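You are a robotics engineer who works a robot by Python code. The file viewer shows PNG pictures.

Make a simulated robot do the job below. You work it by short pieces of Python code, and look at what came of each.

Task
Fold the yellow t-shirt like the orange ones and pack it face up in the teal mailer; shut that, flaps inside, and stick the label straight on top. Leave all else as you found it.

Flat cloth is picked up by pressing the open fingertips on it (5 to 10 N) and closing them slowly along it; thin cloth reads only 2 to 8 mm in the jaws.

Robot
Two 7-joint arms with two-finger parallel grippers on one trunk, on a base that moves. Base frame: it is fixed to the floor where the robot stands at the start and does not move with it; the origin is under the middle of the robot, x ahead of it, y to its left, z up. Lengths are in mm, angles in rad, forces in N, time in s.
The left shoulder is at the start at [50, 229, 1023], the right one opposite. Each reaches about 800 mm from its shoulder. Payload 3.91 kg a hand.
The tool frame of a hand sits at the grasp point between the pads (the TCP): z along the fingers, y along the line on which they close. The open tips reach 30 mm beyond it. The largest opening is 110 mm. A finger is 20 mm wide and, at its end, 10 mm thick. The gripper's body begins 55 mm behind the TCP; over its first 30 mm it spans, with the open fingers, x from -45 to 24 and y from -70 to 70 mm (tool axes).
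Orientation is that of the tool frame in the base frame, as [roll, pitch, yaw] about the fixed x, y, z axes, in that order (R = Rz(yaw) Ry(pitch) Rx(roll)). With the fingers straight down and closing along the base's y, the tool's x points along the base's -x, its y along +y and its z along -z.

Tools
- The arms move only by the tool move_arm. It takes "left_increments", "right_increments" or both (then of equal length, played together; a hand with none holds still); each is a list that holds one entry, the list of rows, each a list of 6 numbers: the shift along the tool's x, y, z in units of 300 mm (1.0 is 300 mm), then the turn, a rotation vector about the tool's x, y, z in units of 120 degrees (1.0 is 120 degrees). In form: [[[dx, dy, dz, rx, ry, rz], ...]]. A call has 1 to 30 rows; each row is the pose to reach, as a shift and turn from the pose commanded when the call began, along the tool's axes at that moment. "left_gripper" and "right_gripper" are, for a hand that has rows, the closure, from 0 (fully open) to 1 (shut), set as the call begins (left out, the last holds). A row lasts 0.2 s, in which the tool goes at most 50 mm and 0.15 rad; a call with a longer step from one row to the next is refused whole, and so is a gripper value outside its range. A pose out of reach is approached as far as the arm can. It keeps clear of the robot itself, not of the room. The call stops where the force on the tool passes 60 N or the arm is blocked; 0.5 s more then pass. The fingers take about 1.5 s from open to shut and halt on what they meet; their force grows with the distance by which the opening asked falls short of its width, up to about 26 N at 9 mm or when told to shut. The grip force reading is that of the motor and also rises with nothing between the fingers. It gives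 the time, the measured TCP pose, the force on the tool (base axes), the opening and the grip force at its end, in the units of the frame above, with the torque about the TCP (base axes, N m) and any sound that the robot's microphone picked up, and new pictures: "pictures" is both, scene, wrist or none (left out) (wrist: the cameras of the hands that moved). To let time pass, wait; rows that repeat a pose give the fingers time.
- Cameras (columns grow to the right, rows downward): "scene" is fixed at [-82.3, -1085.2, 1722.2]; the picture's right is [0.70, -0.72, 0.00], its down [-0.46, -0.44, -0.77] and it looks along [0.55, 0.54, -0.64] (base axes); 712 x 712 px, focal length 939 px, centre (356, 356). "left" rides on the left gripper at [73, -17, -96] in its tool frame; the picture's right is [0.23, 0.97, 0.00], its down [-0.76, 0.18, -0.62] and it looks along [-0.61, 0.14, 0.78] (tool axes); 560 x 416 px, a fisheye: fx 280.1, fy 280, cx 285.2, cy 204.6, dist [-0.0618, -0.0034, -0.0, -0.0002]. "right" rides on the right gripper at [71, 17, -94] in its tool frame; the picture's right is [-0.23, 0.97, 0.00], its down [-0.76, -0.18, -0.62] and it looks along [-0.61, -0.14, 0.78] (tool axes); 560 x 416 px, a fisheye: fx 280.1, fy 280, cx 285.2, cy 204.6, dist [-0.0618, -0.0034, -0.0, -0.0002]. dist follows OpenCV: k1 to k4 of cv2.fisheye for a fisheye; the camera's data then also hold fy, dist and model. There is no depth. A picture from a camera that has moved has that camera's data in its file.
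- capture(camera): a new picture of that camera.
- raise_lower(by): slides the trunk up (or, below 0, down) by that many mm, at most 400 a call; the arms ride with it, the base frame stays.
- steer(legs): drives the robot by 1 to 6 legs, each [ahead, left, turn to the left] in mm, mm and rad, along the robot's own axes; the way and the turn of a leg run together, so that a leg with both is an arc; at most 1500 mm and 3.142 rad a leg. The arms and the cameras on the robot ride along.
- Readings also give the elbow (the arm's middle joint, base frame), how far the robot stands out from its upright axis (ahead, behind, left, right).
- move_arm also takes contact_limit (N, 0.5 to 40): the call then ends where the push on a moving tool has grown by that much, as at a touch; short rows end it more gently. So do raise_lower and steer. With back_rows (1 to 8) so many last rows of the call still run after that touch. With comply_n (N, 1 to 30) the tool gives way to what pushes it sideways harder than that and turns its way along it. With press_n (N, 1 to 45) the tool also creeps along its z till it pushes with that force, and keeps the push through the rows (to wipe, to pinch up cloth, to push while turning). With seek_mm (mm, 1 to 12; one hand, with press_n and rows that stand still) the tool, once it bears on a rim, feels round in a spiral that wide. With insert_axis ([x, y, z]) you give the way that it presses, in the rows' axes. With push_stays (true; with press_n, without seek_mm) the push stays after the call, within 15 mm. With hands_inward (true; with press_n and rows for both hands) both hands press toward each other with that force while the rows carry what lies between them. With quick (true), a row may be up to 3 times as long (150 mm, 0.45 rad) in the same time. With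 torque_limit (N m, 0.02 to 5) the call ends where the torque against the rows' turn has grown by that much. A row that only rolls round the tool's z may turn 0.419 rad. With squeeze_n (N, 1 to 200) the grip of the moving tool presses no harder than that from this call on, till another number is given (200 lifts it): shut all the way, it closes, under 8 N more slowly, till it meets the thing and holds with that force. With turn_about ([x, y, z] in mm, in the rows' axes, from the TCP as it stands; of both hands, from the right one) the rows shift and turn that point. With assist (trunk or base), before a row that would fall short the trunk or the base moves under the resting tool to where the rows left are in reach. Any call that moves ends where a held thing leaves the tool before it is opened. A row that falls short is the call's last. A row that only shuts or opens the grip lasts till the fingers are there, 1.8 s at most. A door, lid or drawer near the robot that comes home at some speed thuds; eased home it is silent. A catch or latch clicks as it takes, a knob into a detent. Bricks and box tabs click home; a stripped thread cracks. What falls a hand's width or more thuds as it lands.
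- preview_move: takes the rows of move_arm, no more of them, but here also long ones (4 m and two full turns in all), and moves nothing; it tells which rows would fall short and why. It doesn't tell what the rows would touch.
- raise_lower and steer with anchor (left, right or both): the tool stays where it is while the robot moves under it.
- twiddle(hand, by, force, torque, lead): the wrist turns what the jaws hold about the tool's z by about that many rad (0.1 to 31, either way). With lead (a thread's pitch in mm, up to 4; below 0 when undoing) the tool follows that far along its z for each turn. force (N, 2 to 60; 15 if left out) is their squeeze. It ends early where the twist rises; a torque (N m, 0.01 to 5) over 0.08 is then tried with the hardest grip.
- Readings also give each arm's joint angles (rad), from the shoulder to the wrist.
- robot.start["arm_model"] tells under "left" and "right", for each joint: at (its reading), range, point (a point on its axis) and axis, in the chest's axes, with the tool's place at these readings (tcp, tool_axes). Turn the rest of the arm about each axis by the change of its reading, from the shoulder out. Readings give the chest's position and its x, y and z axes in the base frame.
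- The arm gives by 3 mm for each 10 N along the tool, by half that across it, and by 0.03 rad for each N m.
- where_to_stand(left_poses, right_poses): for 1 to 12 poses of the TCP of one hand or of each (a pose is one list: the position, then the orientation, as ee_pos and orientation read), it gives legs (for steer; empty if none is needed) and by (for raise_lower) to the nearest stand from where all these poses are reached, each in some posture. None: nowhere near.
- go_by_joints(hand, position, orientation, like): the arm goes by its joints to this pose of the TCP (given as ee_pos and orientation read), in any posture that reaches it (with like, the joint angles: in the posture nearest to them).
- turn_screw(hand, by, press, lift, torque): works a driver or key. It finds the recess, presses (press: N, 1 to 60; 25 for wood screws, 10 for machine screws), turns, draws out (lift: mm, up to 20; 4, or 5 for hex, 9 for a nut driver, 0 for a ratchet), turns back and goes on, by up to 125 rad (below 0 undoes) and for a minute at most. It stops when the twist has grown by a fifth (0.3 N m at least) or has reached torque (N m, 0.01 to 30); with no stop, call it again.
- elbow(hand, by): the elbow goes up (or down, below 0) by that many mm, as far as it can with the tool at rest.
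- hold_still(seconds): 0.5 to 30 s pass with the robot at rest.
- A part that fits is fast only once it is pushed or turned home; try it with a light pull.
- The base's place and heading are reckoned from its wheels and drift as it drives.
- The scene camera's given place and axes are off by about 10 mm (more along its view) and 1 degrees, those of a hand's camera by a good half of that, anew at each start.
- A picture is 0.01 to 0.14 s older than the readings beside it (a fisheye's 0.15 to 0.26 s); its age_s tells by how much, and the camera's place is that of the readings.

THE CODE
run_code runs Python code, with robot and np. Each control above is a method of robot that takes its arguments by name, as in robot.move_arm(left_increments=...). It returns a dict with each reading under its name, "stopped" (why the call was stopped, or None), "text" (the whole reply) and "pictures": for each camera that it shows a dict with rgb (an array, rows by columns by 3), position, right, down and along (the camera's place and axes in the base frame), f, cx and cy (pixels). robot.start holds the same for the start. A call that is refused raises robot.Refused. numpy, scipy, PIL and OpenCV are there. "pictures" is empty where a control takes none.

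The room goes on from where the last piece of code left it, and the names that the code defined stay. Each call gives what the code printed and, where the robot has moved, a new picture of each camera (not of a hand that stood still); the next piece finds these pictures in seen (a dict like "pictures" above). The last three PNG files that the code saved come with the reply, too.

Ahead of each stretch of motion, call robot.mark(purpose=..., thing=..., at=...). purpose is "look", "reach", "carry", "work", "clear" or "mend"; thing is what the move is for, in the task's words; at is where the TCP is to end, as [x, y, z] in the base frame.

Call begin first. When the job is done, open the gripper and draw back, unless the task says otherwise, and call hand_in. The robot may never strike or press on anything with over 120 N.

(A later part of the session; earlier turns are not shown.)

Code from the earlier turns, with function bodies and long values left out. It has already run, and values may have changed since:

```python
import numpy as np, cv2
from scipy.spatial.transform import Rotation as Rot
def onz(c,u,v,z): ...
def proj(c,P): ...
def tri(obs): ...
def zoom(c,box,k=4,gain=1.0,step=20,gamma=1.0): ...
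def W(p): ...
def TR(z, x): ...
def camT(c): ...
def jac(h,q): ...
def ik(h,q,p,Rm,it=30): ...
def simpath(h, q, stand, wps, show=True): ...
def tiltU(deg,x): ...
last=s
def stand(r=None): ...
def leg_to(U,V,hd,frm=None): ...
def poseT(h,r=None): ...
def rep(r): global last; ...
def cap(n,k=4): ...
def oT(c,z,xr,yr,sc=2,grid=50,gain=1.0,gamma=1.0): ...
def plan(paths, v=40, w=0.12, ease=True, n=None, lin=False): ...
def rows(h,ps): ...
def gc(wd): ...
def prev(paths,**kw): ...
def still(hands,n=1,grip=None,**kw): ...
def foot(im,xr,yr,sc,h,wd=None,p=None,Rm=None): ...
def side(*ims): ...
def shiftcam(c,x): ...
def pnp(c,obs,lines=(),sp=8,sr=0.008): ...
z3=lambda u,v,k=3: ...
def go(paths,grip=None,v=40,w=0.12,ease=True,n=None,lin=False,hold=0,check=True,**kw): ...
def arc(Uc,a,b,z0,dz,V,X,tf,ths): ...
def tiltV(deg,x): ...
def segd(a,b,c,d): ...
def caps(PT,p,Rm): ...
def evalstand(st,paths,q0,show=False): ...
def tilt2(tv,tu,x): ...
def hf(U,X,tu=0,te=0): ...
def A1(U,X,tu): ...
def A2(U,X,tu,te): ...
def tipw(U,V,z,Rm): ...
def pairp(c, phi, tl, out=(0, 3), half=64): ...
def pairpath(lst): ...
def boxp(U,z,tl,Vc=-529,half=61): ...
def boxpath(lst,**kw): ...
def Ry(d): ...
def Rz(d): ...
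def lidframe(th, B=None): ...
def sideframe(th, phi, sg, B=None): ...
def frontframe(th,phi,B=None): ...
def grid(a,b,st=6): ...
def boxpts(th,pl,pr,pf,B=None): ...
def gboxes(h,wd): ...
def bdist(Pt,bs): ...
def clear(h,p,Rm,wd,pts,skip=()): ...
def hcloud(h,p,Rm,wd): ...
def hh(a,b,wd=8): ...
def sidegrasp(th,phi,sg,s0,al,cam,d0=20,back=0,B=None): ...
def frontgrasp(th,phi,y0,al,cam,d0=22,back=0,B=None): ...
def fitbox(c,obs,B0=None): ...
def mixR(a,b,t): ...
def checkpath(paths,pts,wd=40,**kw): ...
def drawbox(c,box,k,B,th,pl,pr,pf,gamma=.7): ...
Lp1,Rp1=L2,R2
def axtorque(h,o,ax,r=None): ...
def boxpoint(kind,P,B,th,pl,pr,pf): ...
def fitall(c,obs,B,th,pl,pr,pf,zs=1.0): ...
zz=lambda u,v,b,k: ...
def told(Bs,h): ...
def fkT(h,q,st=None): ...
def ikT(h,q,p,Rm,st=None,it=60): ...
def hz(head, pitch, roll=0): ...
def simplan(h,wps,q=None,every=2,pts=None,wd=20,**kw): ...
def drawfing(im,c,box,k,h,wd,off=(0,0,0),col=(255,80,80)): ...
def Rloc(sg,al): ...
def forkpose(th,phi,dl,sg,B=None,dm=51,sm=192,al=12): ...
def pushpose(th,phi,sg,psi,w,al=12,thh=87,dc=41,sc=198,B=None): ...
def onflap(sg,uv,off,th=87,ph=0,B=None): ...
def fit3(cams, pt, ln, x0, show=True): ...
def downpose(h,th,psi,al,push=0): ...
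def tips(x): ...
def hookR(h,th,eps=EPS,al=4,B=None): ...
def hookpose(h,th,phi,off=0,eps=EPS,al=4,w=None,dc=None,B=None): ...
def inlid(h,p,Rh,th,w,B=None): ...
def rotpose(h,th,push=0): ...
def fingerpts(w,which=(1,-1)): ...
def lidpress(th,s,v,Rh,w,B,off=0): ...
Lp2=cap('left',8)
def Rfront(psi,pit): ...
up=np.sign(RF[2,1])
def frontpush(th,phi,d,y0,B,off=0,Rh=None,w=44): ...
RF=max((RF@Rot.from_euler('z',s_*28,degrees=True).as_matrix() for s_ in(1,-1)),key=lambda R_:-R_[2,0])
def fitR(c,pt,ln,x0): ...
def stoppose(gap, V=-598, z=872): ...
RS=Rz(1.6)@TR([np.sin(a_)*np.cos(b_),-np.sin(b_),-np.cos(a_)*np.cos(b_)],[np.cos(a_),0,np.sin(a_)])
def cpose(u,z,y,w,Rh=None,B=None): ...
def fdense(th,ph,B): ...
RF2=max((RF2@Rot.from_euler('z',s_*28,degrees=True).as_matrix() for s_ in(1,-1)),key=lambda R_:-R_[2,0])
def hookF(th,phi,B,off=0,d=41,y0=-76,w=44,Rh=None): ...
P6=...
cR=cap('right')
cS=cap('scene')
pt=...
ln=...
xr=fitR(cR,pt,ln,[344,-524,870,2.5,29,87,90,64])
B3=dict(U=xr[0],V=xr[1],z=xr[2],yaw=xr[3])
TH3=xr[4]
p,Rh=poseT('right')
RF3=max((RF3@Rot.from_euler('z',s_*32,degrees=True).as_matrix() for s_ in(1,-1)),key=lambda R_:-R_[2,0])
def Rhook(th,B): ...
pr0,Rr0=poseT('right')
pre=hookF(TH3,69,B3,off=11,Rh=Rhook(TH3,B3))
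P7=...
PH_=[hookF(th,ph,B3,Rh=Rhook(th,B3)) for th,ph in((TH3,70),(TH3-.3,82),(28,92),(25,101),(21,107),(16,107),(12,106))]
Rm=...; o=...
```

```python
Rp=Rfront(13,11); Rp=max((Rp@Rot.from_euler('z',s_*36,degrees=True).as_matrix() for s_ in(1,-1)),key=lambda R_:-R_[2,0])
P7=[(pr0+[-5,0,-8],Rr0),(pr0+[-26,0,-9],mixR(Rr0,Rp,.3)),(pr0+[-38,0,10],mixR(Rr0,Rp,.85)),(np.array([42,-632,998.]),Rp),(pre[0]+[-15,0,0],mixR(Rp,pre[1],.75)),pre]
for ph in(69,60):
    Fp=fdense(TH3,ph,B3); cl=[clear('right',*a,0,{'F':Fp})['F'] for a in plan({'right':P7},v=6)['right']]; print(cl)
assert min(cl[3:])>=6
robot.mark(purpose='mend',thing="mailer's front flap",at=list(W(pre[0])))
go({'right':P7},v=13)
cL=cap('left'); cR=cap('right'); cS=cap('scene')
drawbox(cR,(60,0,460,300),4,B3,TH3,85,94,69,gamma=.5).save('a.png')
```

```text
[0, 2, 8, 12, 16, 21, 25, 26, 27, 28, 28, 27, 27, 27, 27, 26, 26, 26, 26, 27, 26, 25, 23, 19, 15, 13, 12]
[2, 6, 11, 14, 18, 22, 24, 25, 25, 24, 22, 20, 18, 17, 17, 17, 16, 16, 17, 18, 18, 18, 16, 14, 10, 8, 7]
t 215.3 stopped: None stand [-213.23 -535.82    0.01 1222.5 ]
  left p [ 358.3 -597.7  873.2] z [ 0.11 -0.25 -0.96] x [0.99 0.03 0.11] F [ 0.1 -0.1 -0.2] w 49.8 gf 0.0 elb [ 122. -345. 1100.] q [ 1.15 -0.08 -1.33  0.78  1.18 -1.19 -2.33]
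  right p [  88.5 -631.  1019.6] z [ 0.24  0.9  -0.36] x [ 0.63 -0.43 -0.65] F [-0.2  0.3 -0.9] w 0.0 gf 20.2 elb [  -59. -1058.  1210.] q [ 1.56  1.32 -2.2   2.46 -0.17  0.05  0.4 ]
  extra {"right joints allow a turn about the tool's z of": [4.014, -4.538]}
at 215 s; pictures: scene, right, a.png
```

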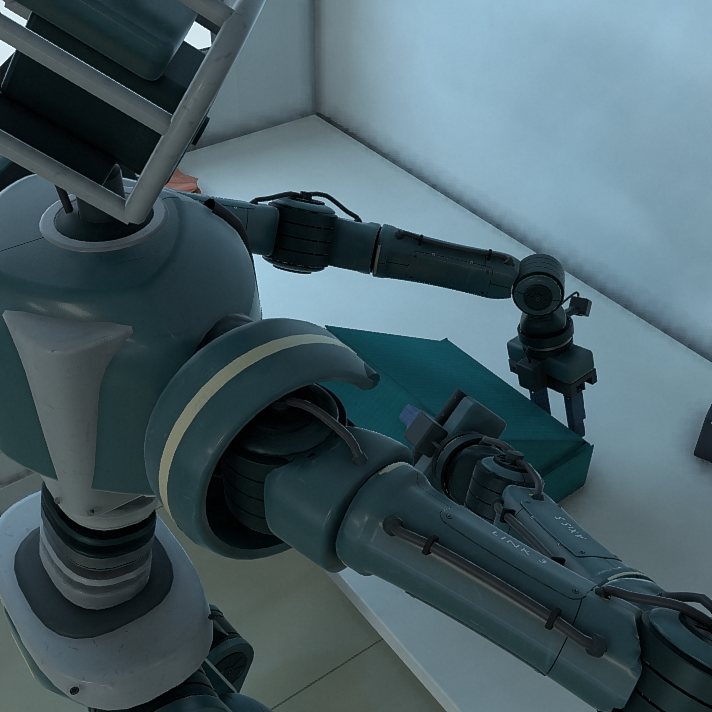

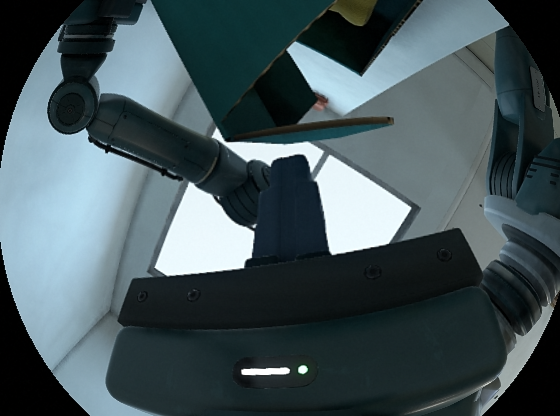

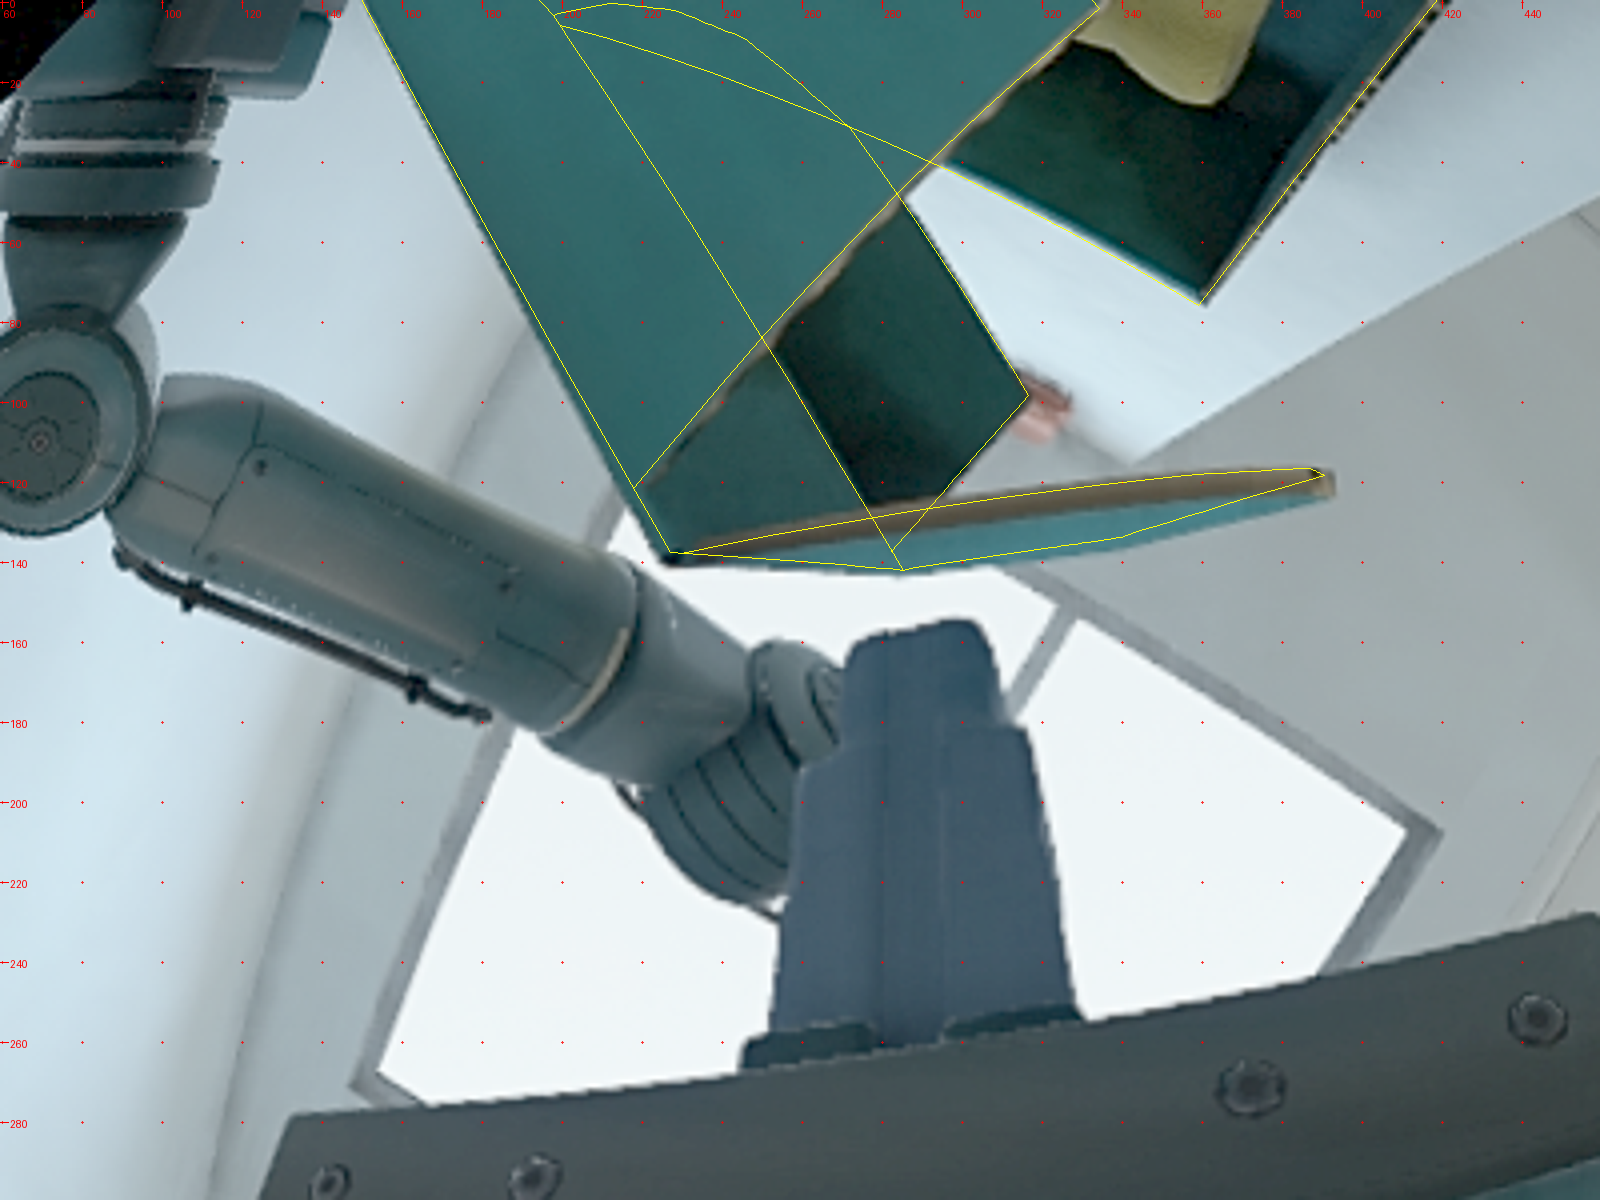

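```python
B4=dict(B3,U=B3['U']-0.5)
PH_=[hookF(TH3,67.5,B3,off=7,Rh=Rhook(TH3,B3),d=40,w=45)]+[hookF(th,ph,B4,Rh=Rhook(th,B4),d=40,w=45) for th,ph in((TH3,68),(TH3-.2,80),(28.5,91),(25.5,101),(22,108),(17.5,109))]
robot.mark(purpose='work',thing="mailer's front flap",at=list(W(PH_[-1][0])))
go({'right':PH_},v=8,grip={'right':45})
cL=cap('left'); cR=cap('right'); cS=cap('scene')
drawbox(cR,(60,0,460,300),4,B4,17.5,85,94,109,gamma=.45).save('a.png')
```

```text
t 218.3 stopped: None stand [-213.23 -535.82    0.01 1222.5 ]
  left p [ 358.4 -597.5  873.4] z [ 0.11 -0.25 -0.96] x [0.99 0.03 0.11] F [2.7 0.6 0.4] w 49.8 gf 0.1 elb [ 122. -345. 1100.] q [ 1.15 -0.08 -1.33  0.78  1.18 -1.19 -2.34]
  right p [  96.4 -631.9  943.7] z [ 0.31  0.9  -0.29] x [ 0.75 -0.42 -0.51] F [-3.   0.5  0. ] w 42.4 gf 2.7 elb [  -89. -1048.  1120.] q [ 0.52  1.24 -1.36  2.26 -0.14  0.11 -0.12]
  extra {"right joints allow a turn about the tool's z of": [4.538, -4.014]}
at 218 s; pictures: scene, right, a.png
```

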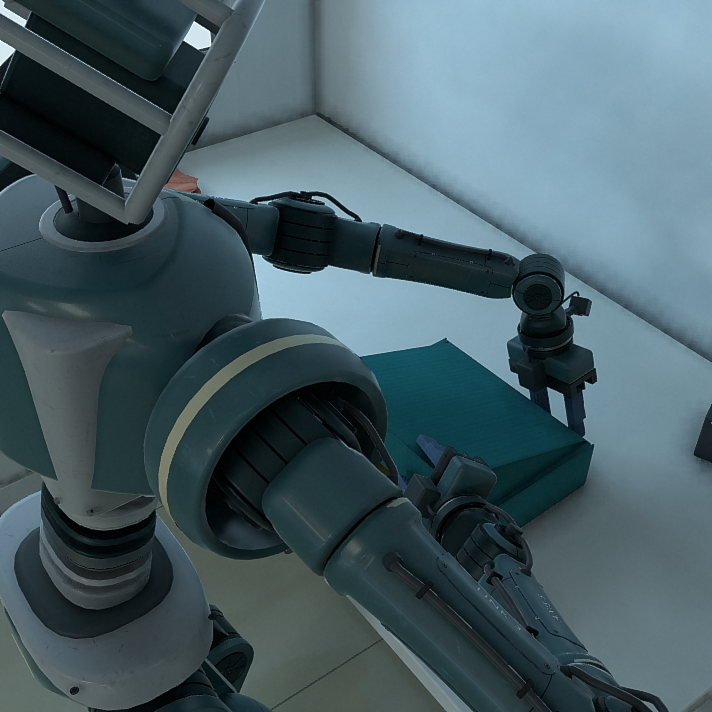

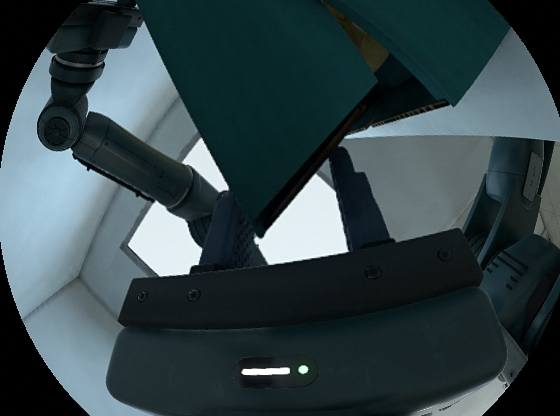

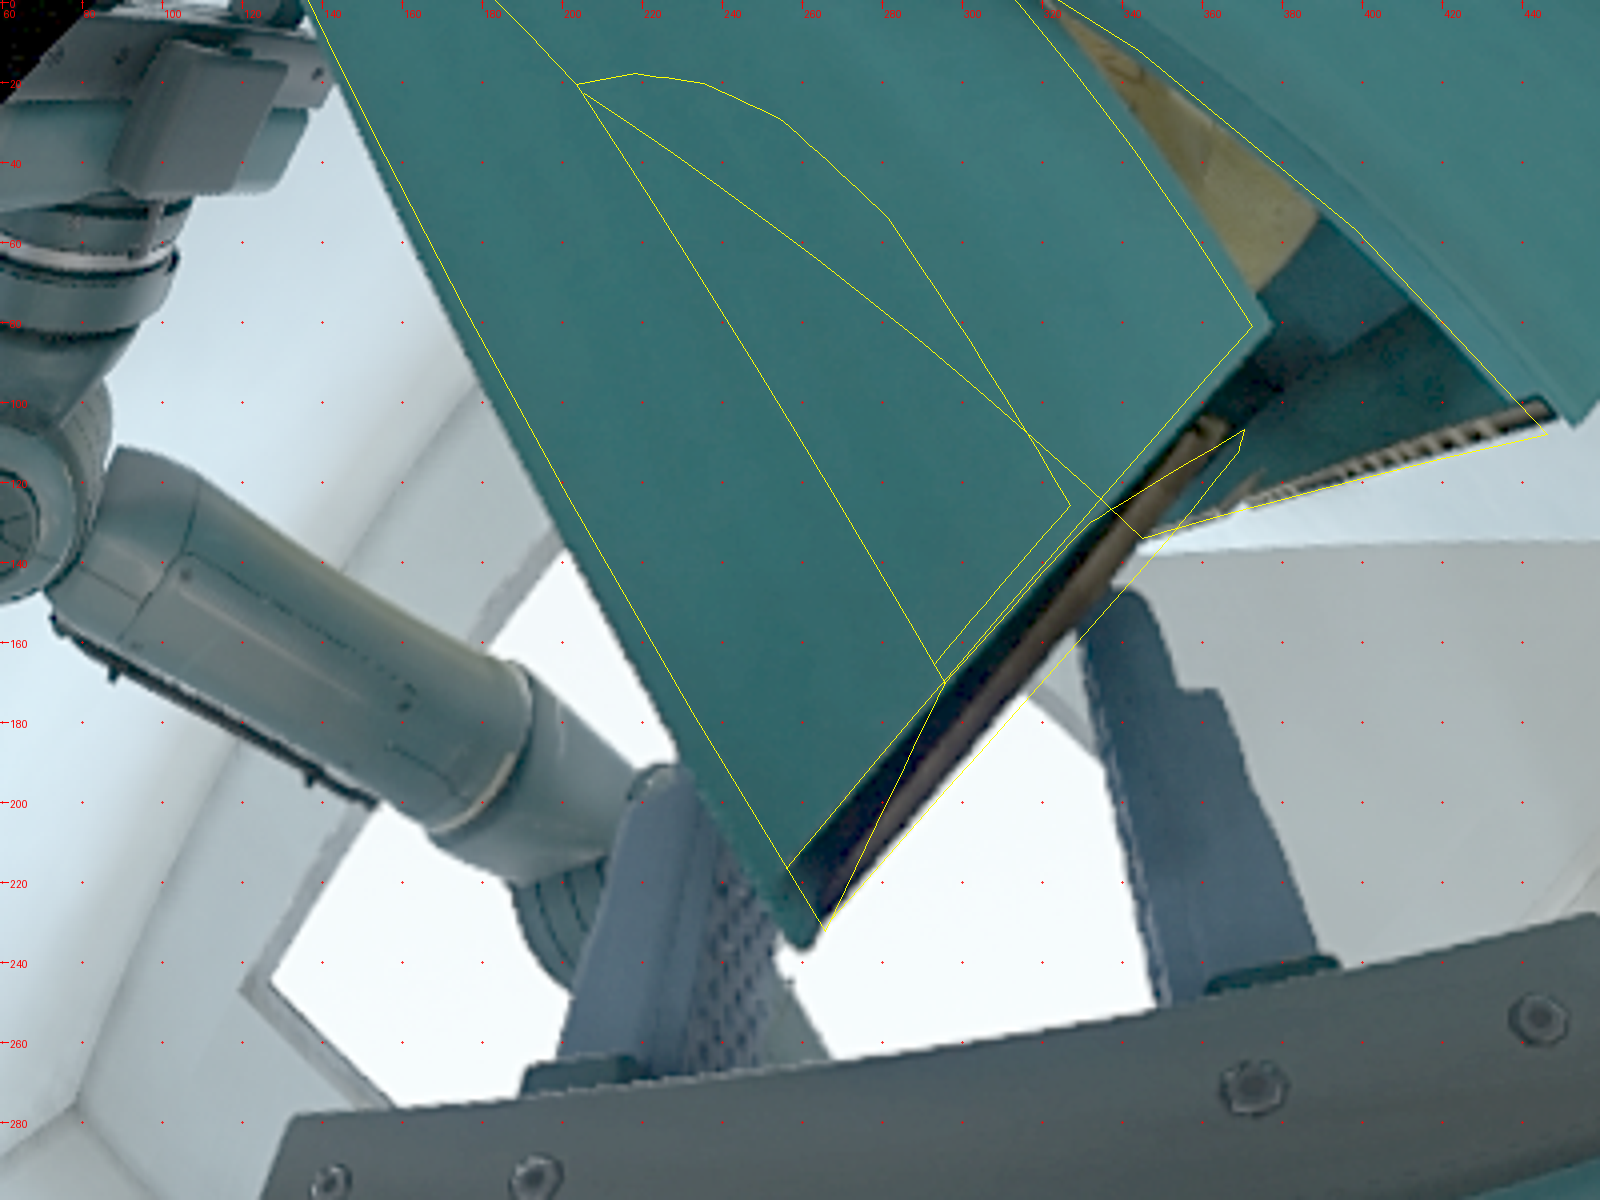

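```python
PH_=[hookF(th,ph,B4,Rh=Rhook(th,B4),d=40,w=45) for th,ph in((15,108.5),(13,107),(11,105))]
print(clear('right',*PH_[-1],43,boxpts(11,89,89,105,B4)))
robot.mark(purpose='work',thing="mailer's lid",at=list(W(PH_[-1][0])))
go({'right':PH_},v=6,contact_limit=6)
cL=cap('left'); cR=cap('right'); cS=cap('scene')
drawbox(cR,(60,0,500,300),3,B4,11,85,94,105,gamma=.45).save('a.png')
```

```text
{'lid': 3, 'L': 193, 'R': 15, 'F': 2, 'rim': 5}
t 220.2 stopped: None stand [-213.23 -535.82    0.01 1222.5 ]
  left p [ 358.3 -597.6  873.3] z [ 0.11 -0.25 -0.96] x [0.99 0.03 0.11] F [1.  0.4 0.2] w 49.8 gf 0.2 elb [ 122. -345. 1100.] q [ 1.15 -0.08 -1.33  0.78  1.18 -1.19 -2.34]
  right p [  88.5 -631.5  915. ] z [ 0.34  0.91 -0.25] x [ 0.8  -0.42 -0.42] F [-0.7 -1.   0.4] w 46.0 gf 3.0 elb [ -116. -1039.  1087.] q [ 0.2   1.16 -1.11  2.18 -0.15  0.17 -0.34]
  extra {"right joints allow a turn about the tool's z of": [4.538, -3.665]}
at 220 s; pictures: scene, right, a.png
```

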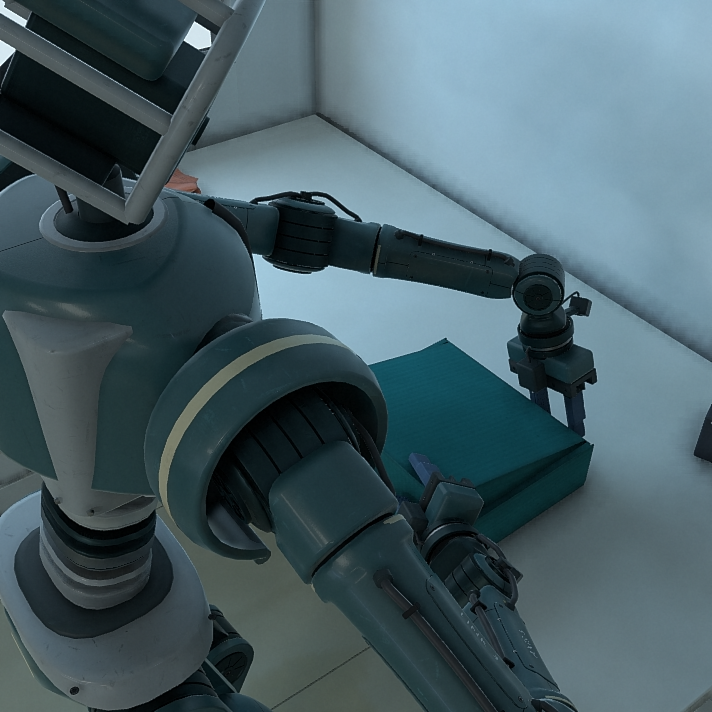

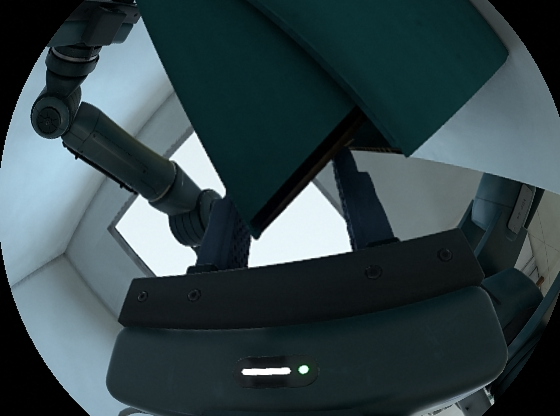

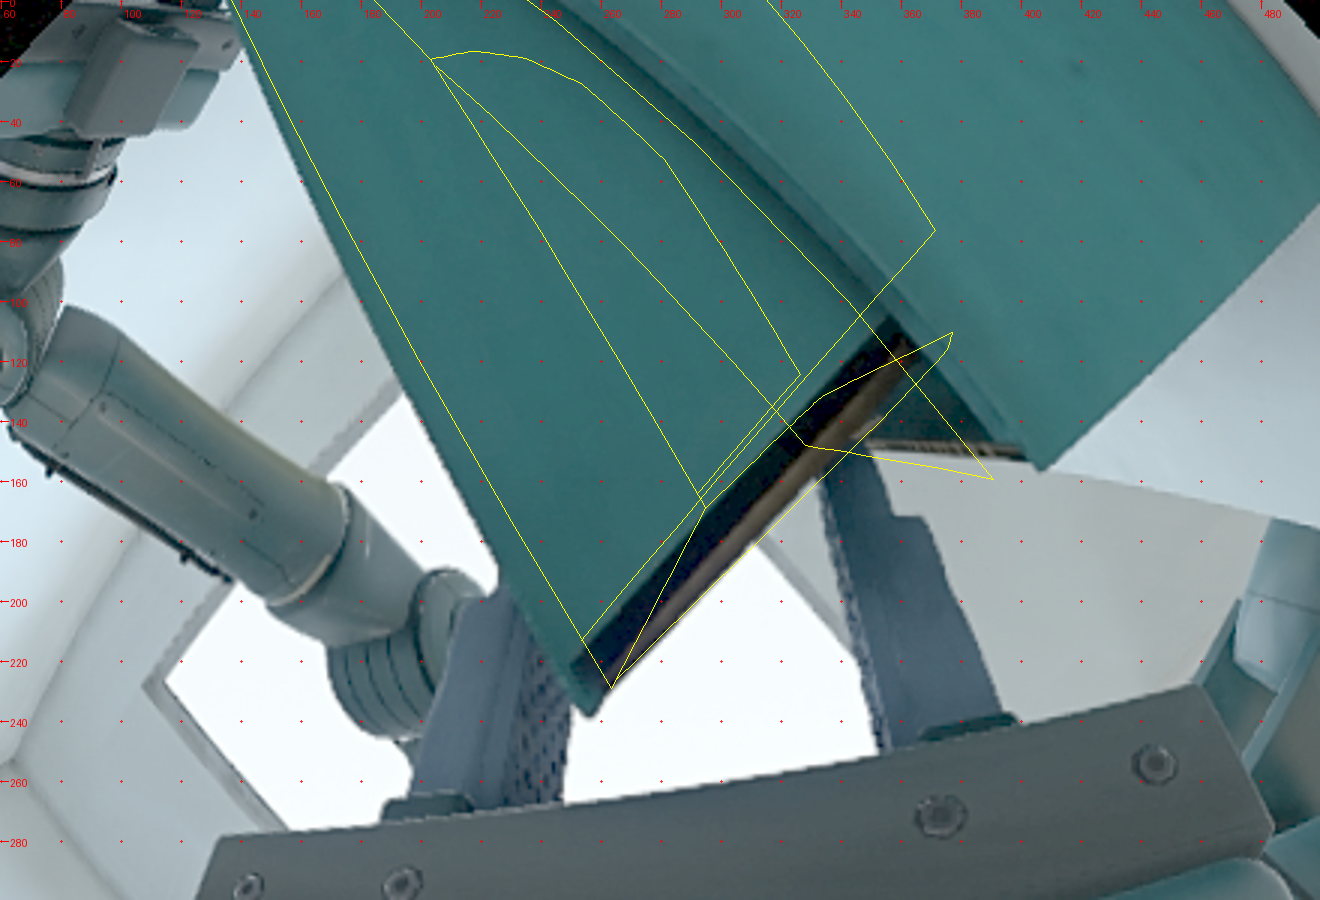

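```python
for n_ in('Lp1','Rp1','Lp2'):
    c=globals()[n_]; print(n_,np.round(c['position']),np.round(c['along'],2),np.round(proj(c,np.array([500,-790,900.]))))
def around(c,P,r=70,k=5,g=.7):
    u,v=np.round(proj(c,np.array(P,float))).astype(int); return zoom(c,(u-r,v-r,u+r,v+r),k,gamma=g,step=10)
side(around(Lp1,[520,-790,880]),around(Rp1,[520,-790,880])).save('a.png')
around(Lp2,[510,-790,880],r=60,k=8).save('b.png')
```

```text
Lp1 [ 313. -186. 1001.] [ 0.15 -0.89  0.42] [362.  56.]
Rp1 [ 319. -746. 1302.] [ 0.14  0.88 -0.44] [121. -48.]
Lp2 [ 339. -455. 1003.] [-0.41 -0.7  -0.58] [494.  72.]
at 220 s; pictures: a.png, b.png
```

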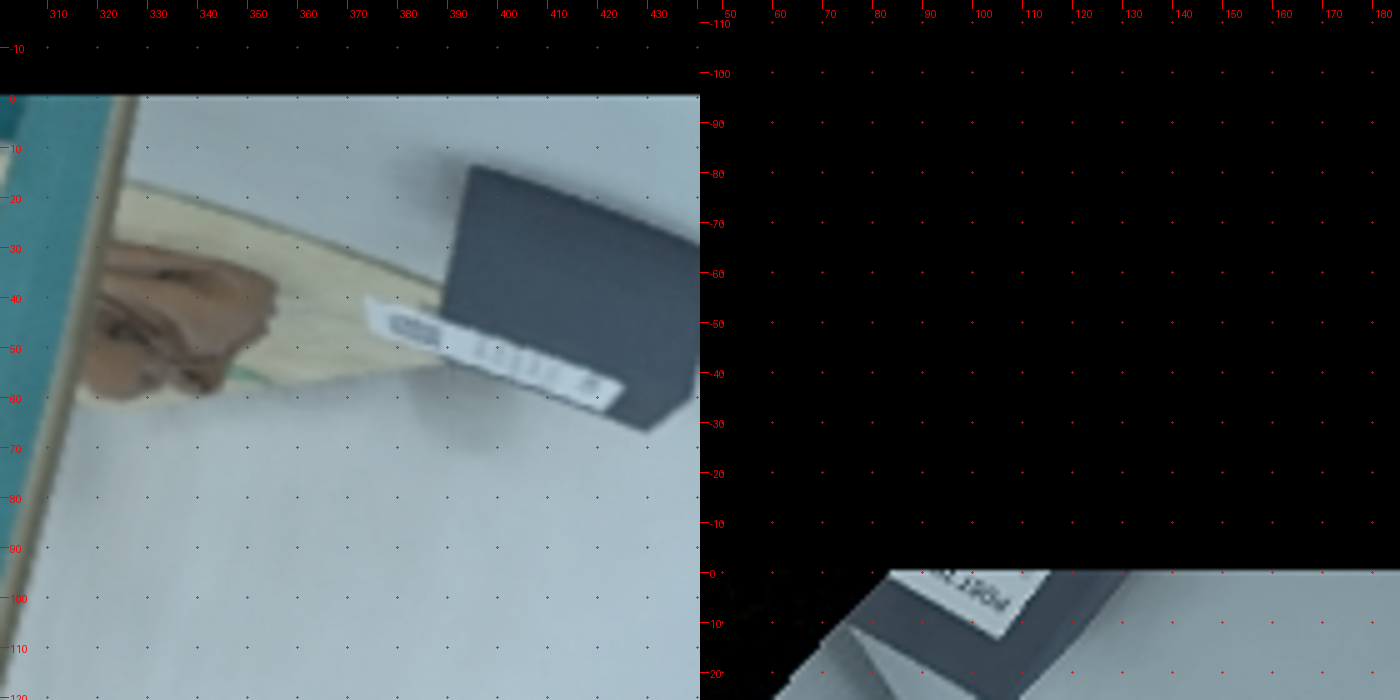

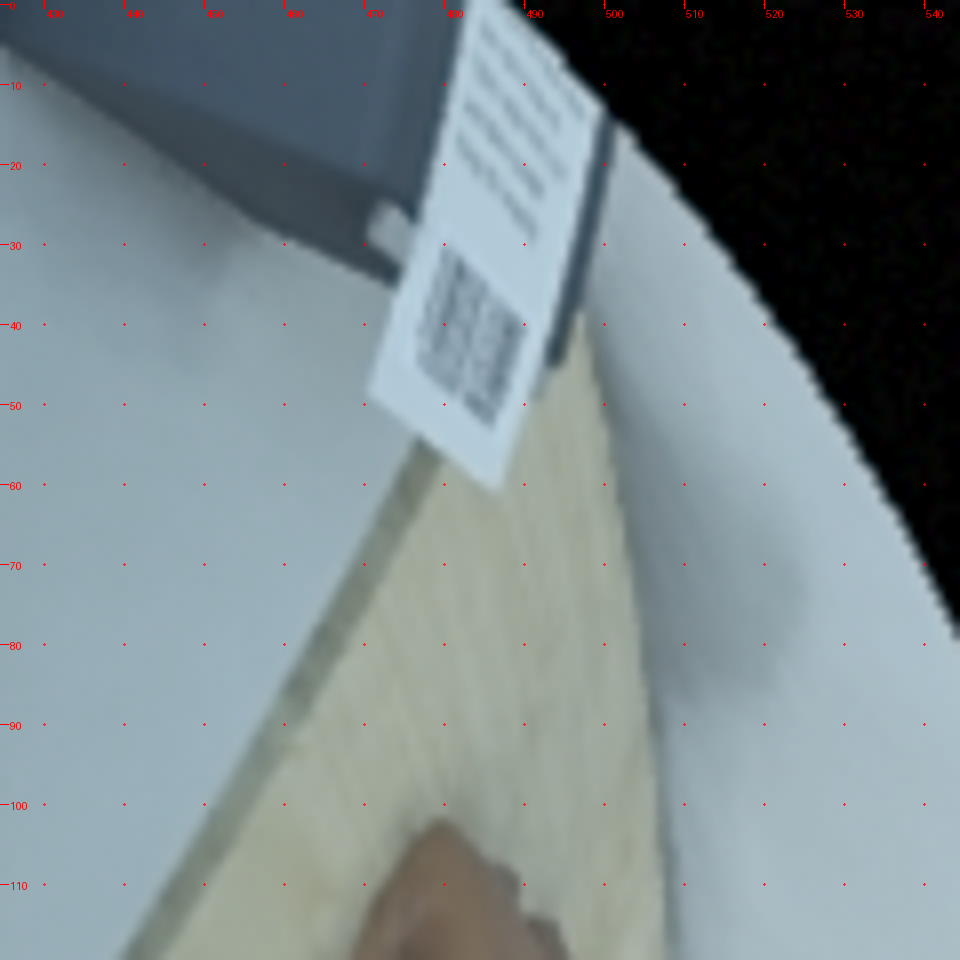

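```python
print('FL',tri([(Lp1,373.5,39.5),(Lp2,470.3,48.7)]))
print('FR',tri([(Lp1,375.5,47),(Lp2,486.3,61)]))
print('RL',tri([(Lp1,425.5,57.5),(Rp1,105.5,13)]))
for z in(895,905,915):
    print(z,[np.round(onz(c,u,v,z)[:2]) for c,u,v in((Lp2,470.3,48.7),(Lp2,486.3,61),(Lp1,373.5,39.5),(Lp1,375.5,47),(Lp1,425.5,57.5),(Lp1,421.5,63),(Rp1,105.5,13))])
print('printer bottom',onz(Lp1,395,13,797),onz(Lp2,456,26.5,797),onz(Lp2,473.5,34.5,797),onz(cS,694,456,796))
zoom(cS,(660,380,712,480),8,gamma=.6,step=10).save('a.png')
side(zoom(Lp1,(360,0,470,90),7,gamma=.6,step=10),zoom(Rp1,(50,0,150,70),7,gamma=.6,step=10)).save('b.png')
```

```text
FL (array([ 526.051, -810.802,  844.108]), [array([0.1, 0.2]), array([-0.3,  0.1])])
FR (array([ 569.976, -909.624,  839.333]), [array([0.1, 0.2]), array([-0.3,  0. ])])
RL (array([ 600.896, -692.427,  862.665]), [array([-1.3, -1.4]), array([-1.4,  1.7])])
895 [array([ 467., -698.]), array([ 492., -756.]), array([ 457., -608.]), array([ 481., -659.]), array([ 539., -579.]), array([ 564., -632.]), array([ 576., -698.])]
905 [array([ 455., -675.]), array([ 478., -728.]), array([ 443., -568.]), array([ 465., -615.]), array([ 518., -542.]), array([ 540., -590.]), array([ 570., -699.])]
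915 [array([ 443., -653.]), array([ 464., -701.]), array([ 430., -528.]), array([ 449., -570.]), array([ 497., -505.]), array([ 517., -548.]), array([ 564., -700.])]
printer bottom [ 516.593 -689.449  797.   ] [ 566.531 -827.61   797.   ] [ 611.362 -901.547  797.   ] [ 512.105 -730.587  796.   ]
at 220 s; pictures: a.png, b.png
```

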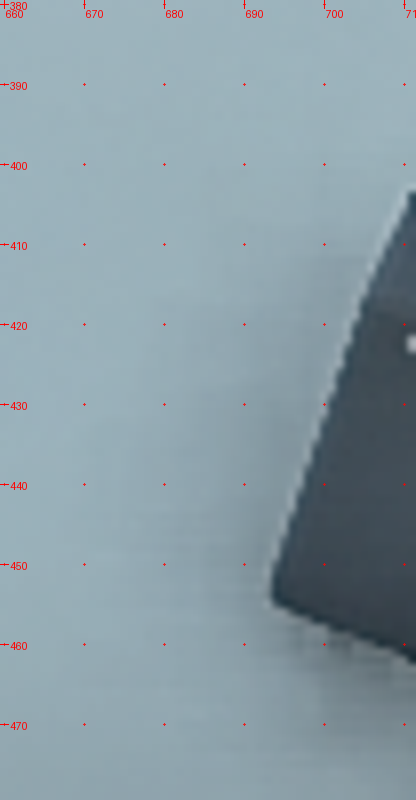

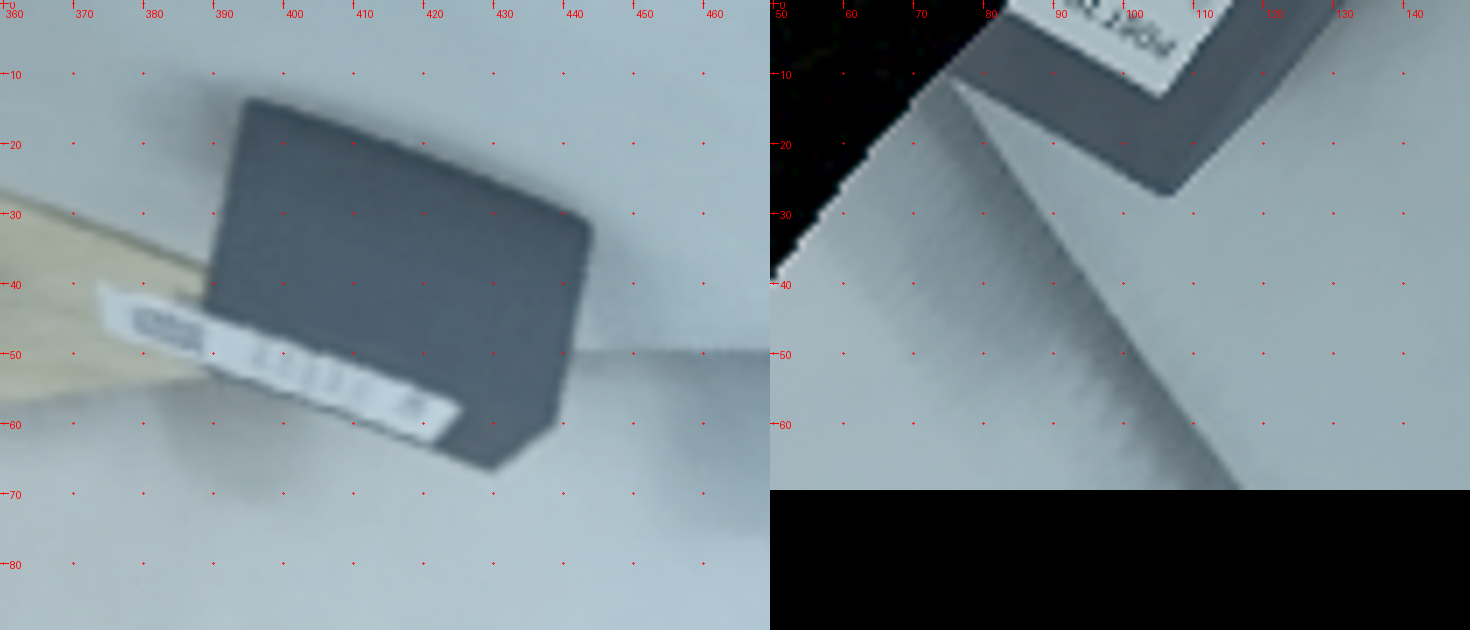

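```python
Lp3=cap('left',10); print(np.round(Lp3['position']))
zoom(Lp3,(420,0,560,110),8,gamma=.6,step=10).save('a.png')
for n_ in('S','S1','S2','L','R','L2','R2','LT','RTc'):
    c=globals()[n_]
    try: print(n_,np.round(c['position']),np.round(proj(c,np.array([540,-770,860.]))))
    except Exception as e: print(n_,e)
```

```text
[ 417. -549.  963.]
S [  -82. -1085.  1722.] [538. 569.]
S1 [  -82. -1090.  1712.] [515. 568.]
S2 [ -413. -1191.  1712.] [743. 430.]
L [ 346.  -61. 1064.] [-38. 156.]
R [ 254. -462. 1027.] [132. 317.]
L2 [ 310. -247.  987.] [394.  50.]
R2 [ 179. -750. 1051.] [519. -51.]
LT [-184. -106. 1062.] [ -3. 265.]
RTc [-215. -512. 1036.] [205. 380.]
at 220 s; pictures: a.png
```

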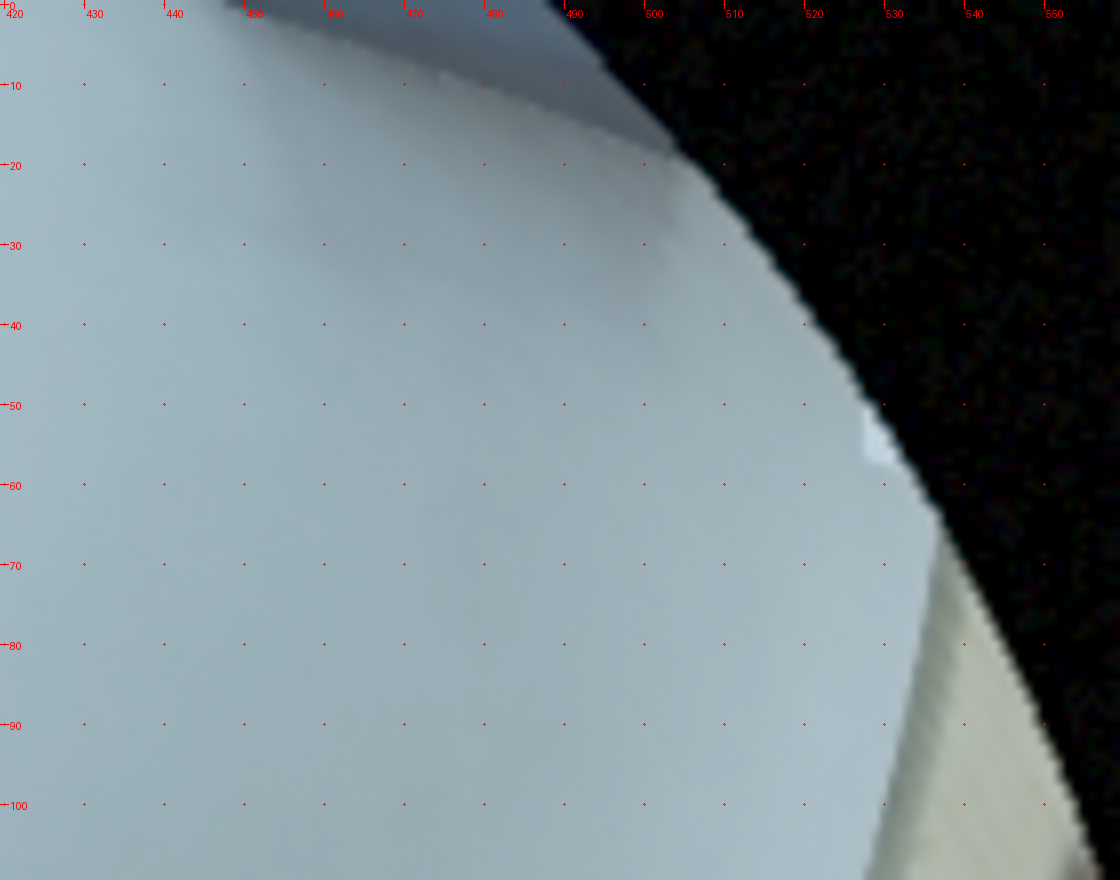

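```python
print('FL',tri([(Lp3,527.5,57.3),(Lp2,470.3,48.7)]))
print([np.round(onz(Lp3,u,v,797)) for u,v in((448,0),(475,9),(504,18.5))],[np.round(onz(Lp2,u,v,797)) for u,v in((424,5),(440,16),(456,26.5))])
for z in(850,860,870):
    print(z,[np.round(onz(Lp2,u,v,z)[:2]) for u,v in((470.3,48.7),(486.3,61),(482.5,0),(500,14),(494,45),(477,27))])
```

```text
FL (array([ 481.63 , -725.642,  881.728]), [array([0.8, 0.6]), array([-0.5, -0.4])])
[array([ 516., -720.,  797.]), array([ 532., -761.,  797.]), array([ 560., -822.,  797.])] [array([ 522., -727.,  797.]), array([ 541., -772.,  797.]), array([ 567., -828.,  797.])]
850 [array([ 520., -798.]), array([ 556., -881.]), array([ 606., -767.]), array([ 663., -853.]), array([ 600., -884.]), array([ 558., -787.])]
860 [array([ 508., -776.]), array([ 542., -853.]), array([ 589., -747.]), array([ 642., -827.]), array([ 583., -856.]), array([ 544., -765.])]
870 [array([ 496., -754.]), array([ 528., -826.]), array([ 571., -726.]), array([ 621., -801.]), array([ 566., -828.]), array([ 530., -743.])]
at 220 s; pictures: none, as the robot has not moved
```

```python
def Rlab(head,pit,roll=0):
    a,b=np.radians([head,pit]); R_=TR([np.cos(a)*np.cos(b),np.sin(a)*np.cos(b),-np.sin(b)],[np.sin(a),-np.cos(a),0])
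    return R_@Rot.from_euler('z',roll,degrees=True).as_matrix()
pr0,Rr0=poseT('right'); pl0,Rl0=poseT('left')
RK=Rlab(24,22)
PRk=[(pr0+[-14,-4,2],Rr0),(pr0+[-30,-30,8],Rr0),(np.array([70,-735,945.]),mixR(Rr0,RK,.15)),(np.array([190,-805,972.]),mixR(Rr0,RK,.6)),(np.array([345,-845,972.]),RK)]
BLf=dict(U=344.5,V=-535,z=868,yaw=2.2)
tg=lidpress(12,232,5,RS,50,BLf,off=10)
PLk=[(pl0+[3,0,10],Rl0),(pl0+[3,3,45],Rl0),(np.array([325,-590,958.]),RS),(np.array([215,-572,975.]),RS),tg]
print(np.round(tg[0]))
simpath('right',last['right_joint angles'],stand(),PRk); simpath('left',last['left_joint angles'],stand(),PLk)
pl=plan({'left':PLk,'right':PRk},v=28)
print([min(clear('right',*a,46,boxpts(11.6,89,89,98,B4)).values()) for a in pl['right']])
print([min(clear('left',*a,50,boxpts(12,89,89,98,BLf)).values()) for a in pl['left']])
print([hh(a,b,46) for a,b in zip(pl['left'],pl['right'])])
prev({'left':PLk,'right':PRk},v=28)
```

```text
[ 125. -563.  966.]
r [  74. -636.  917.] err 0.0 q [ 0.15  1.18 -1.08  2.2  -0.14  0.17 -0.37] elb [ -129. -1043.  1090.] wr [   9. -808.  965.]
r [  58. -662.  923.] err 0.0 q [-0.04  1.27 -0.92  2.23 -0.06  0.25 -0.46] elb [ -150. -1055.  1114.] wr [  -7. -834.  971.]
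r [  70. -735.  945.] err 0.0 q [-0.53  1.55 -0.45  2.25  0.51  0.41 -0.94] elb [ -150. -1074.  1201.] wr [ -13. -897. 1000.]
r [ 190. -805.  972.] err 0.0 q [-0.35  1.55 -0.32  2.14  0.9   0.17 -1.15] elb [ -145. -1074.  1203.] wr [  60. -925. 1041.]
r [ 345. -845.  972.] err 0.0 q [ 0.63  1.2  -1.    1.77  0.53 -0.17 -0.86] elb [  -74. -1047.  1126.] wr [ 184. -917. 1043.]
l [ 361. -598.  883.] err 0.0 q [ 1.17 -0.09 -1.32  0.74  1.2  -1.2  -2.36] elb [ 120. -350. 1107.] wr [ 341. -549. 1066.]
l [ 361. -595.  918.] err 0.0 q [ 1.21 -0.04 -1.3   0.84  1.21 -1.27 -2.31] elb [ 126. -337. 1120.] wr [ 341. -546. 1101.]
l [ 325. -590.  958.] err 0.0 q [ 1.23  0.08 -1.29  1.16  1.21 -1.37 -2.12] elb [ 129. -298. 1124.] wr [ 305. -541. 1141.]
l [ 215. -572.  975.] err 0.1 q [ 1.17  0.28 -1.32  1.73  1.15 -1.48 -1.77] elb [ 115. -238. 1108.] wr [ 195. -523. 1158.]
l [ 125. -563.  966.] err 0.1 q [ 1.09  0.34 -1.38  2.06  1.06 -1.54 -1.52] elb [ 101. -220. 1089.] wr [ 105. -514. 1148.]
[3, 3, 9, 15, 37, 56, 69, 84, 98, 111, 124, 136, 146, 155, 163, 171, 175, 177]
[4, 7, 17, 31, 40, 45, 46, 45, 44, 42, 39, 35, 31, 27, 22, 17, 13, 11]
[194, 210, 221, 215, 202, 187, 165, 146, 137, 143, 158, 172, 187, 196, 211, 230, 242, 246]
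rows 18
every row is in reach
at 220 s; pictures: scene
```

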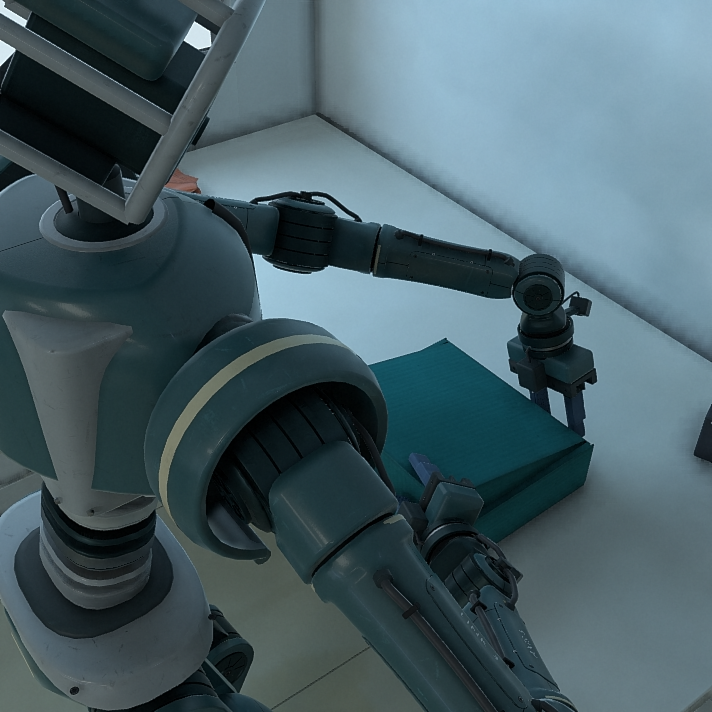

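```python
robot.mark(purpose='reach',thing="mailer's lid",at=list(W(tg[0])))
pl=plan({'left':PLk,'right':PRk},v=28)
pl['left']=[(pl0,Rl0)]+pl['left']; pl['right']=[(pr0+[-5,0,1],Rr0)]+[(a[0]+([-5,0,1] if i==0 else [0,0,0]),a[1]) for i,a in enumerate(pl['right'])]
print([np.round(a[0]) for a in pl['right'][:5]])
a=dict(left_increments=[rows('left',pl['left'])],right_increments=[rows('right',pl['right'])])
tx=robot.preview_move(**a)['text']; print(tx)
if tx.startswith('every row'):
    rep(robot.move_arm(**a))
    cL=cap('left'); cR=cap('right'); cS=cap('scene')
```

```text
[array([  83., -632.,  916.]), array([  75., -633.,  917.]), array([  66., -643.,  919.]), array([  59., -665.,  924.]), array([  61., -691.,  931.])]
every row is in reach
t 224.5 stopped: None stand [-213.23 -535.82    0.01 1223.4 ]
  left p [ 125.4 -562.7  965.1] z [ 0.11 -0.26 -0.96] x [0.99 0.03 0.1 ] F [0.2 0.  0. ] w 49.8 gf 0.0 elb [ 105. -218. 1088.] q [ 1.09  0.34 -1.38  2.07  1.05 -1.54 -1.5 ]
  right p [ 345.1 -843.8  972.5] z [ 0.85  0.38 -0.37] x [ 0.41 -0.91  0.  ] F [-0.2  0.4 -0.8] w 44.9 gf 0.0 elb [  -78. -1044.  1116.] q [ 0.51  1.19 -0.86  1.78  0.68 -0.19 -1.05]
  extra {"left joints allow a turn about the tool's z of": [1.571, -4.887], "right joints allow a turn about the tool's z of": [5.76, -4.189]}
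at 225 s; pictures: scene, right, left
```

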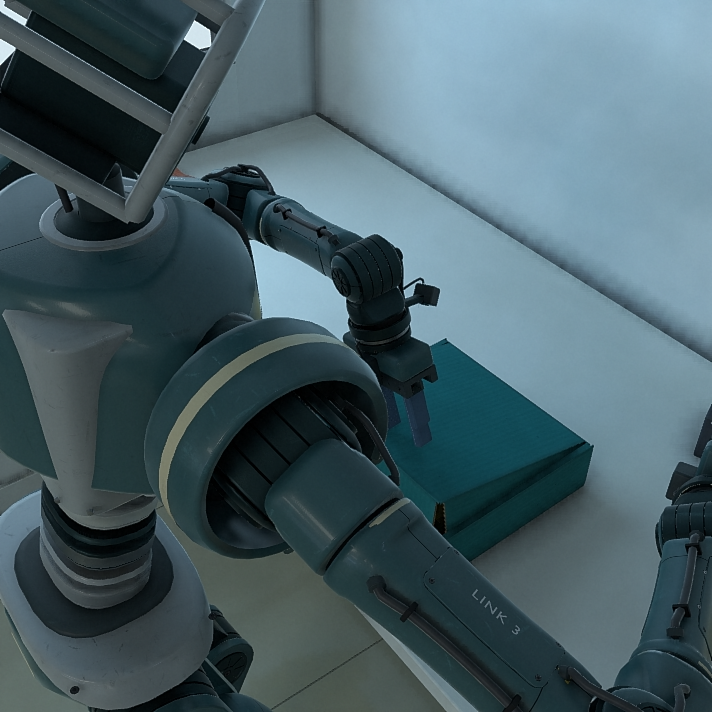

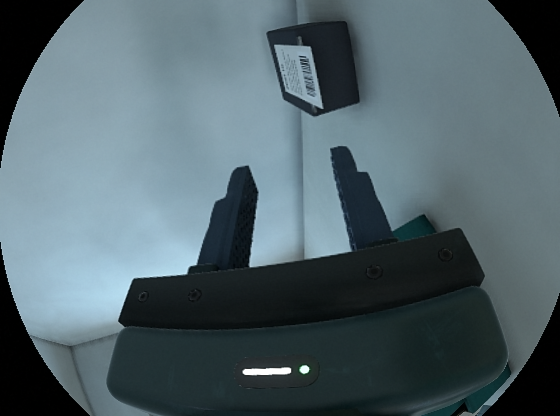

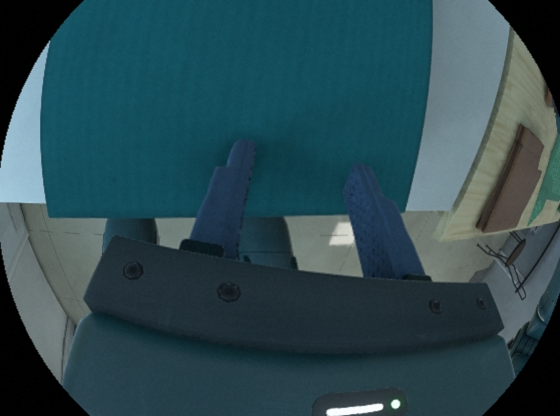

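```python
Rq1=cap('right',10)
PLk=[lidpress(th,232,5,RS,50,BLf) for th in(11,7,3,0,-2)]
robot.mark(purpose='work',thing="mailer's lid",at=list(W(PLk[-2][0])))
go({'left':PLk},v=5,contact_limit=10)
cL=cap('left'); cS=cap('scene')
p,Rh=poseT('left'); print('lowest fingertip z',(fingerpts(50)@Rh.T+p)[:,2].min()-2)
zoom(cS,(350,320,620,590),4,gamma=.55,step=10).save('a.png')
```

```text
t 228.3 stopped: stopped in row 16 (left hand): the force on the tool changed by as much as was asked; the commanded pose now lies on the row's line, as far along as the tool got stand [-213.23 -535.82    0.01 1223.3 ]
  left p [ 117.4 -563.3  906.8] z [ 0.11 -0.25 -0.96] x [0.99 0.03 0.1 ] F [-0.2 -0.6  3.5] w 49.6 gf 0.0 elb [  90. -217. 1064.] q [ 1.    0.34 -1.48  2.02  0.92 -1.44 -1.52]
  right p [ 344.8 -843.6  972.7] z [ 0.85  0.38 -0.37] x [ 0.41 -0.91  0.  ] F [-0.1  0.4 -0.6] w 44.9 gf 0.0 elb [  -78. -1044.  1116.] q [ 0.51  1.19 -0.86  1.78  0.68 -0.19 -1.05]
  extra {"left joints allow a turn about the tool's z of": [2.443, -3.665], 'stopped in row 16 (left hand)': "the force on the tool changed by as much as was asked; the commanded pose now lies on the row's line, as far along as the tool got"}
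lowest fingertip z 868.7975810128592
at 228 s; pictures: scene, left, a.png
```

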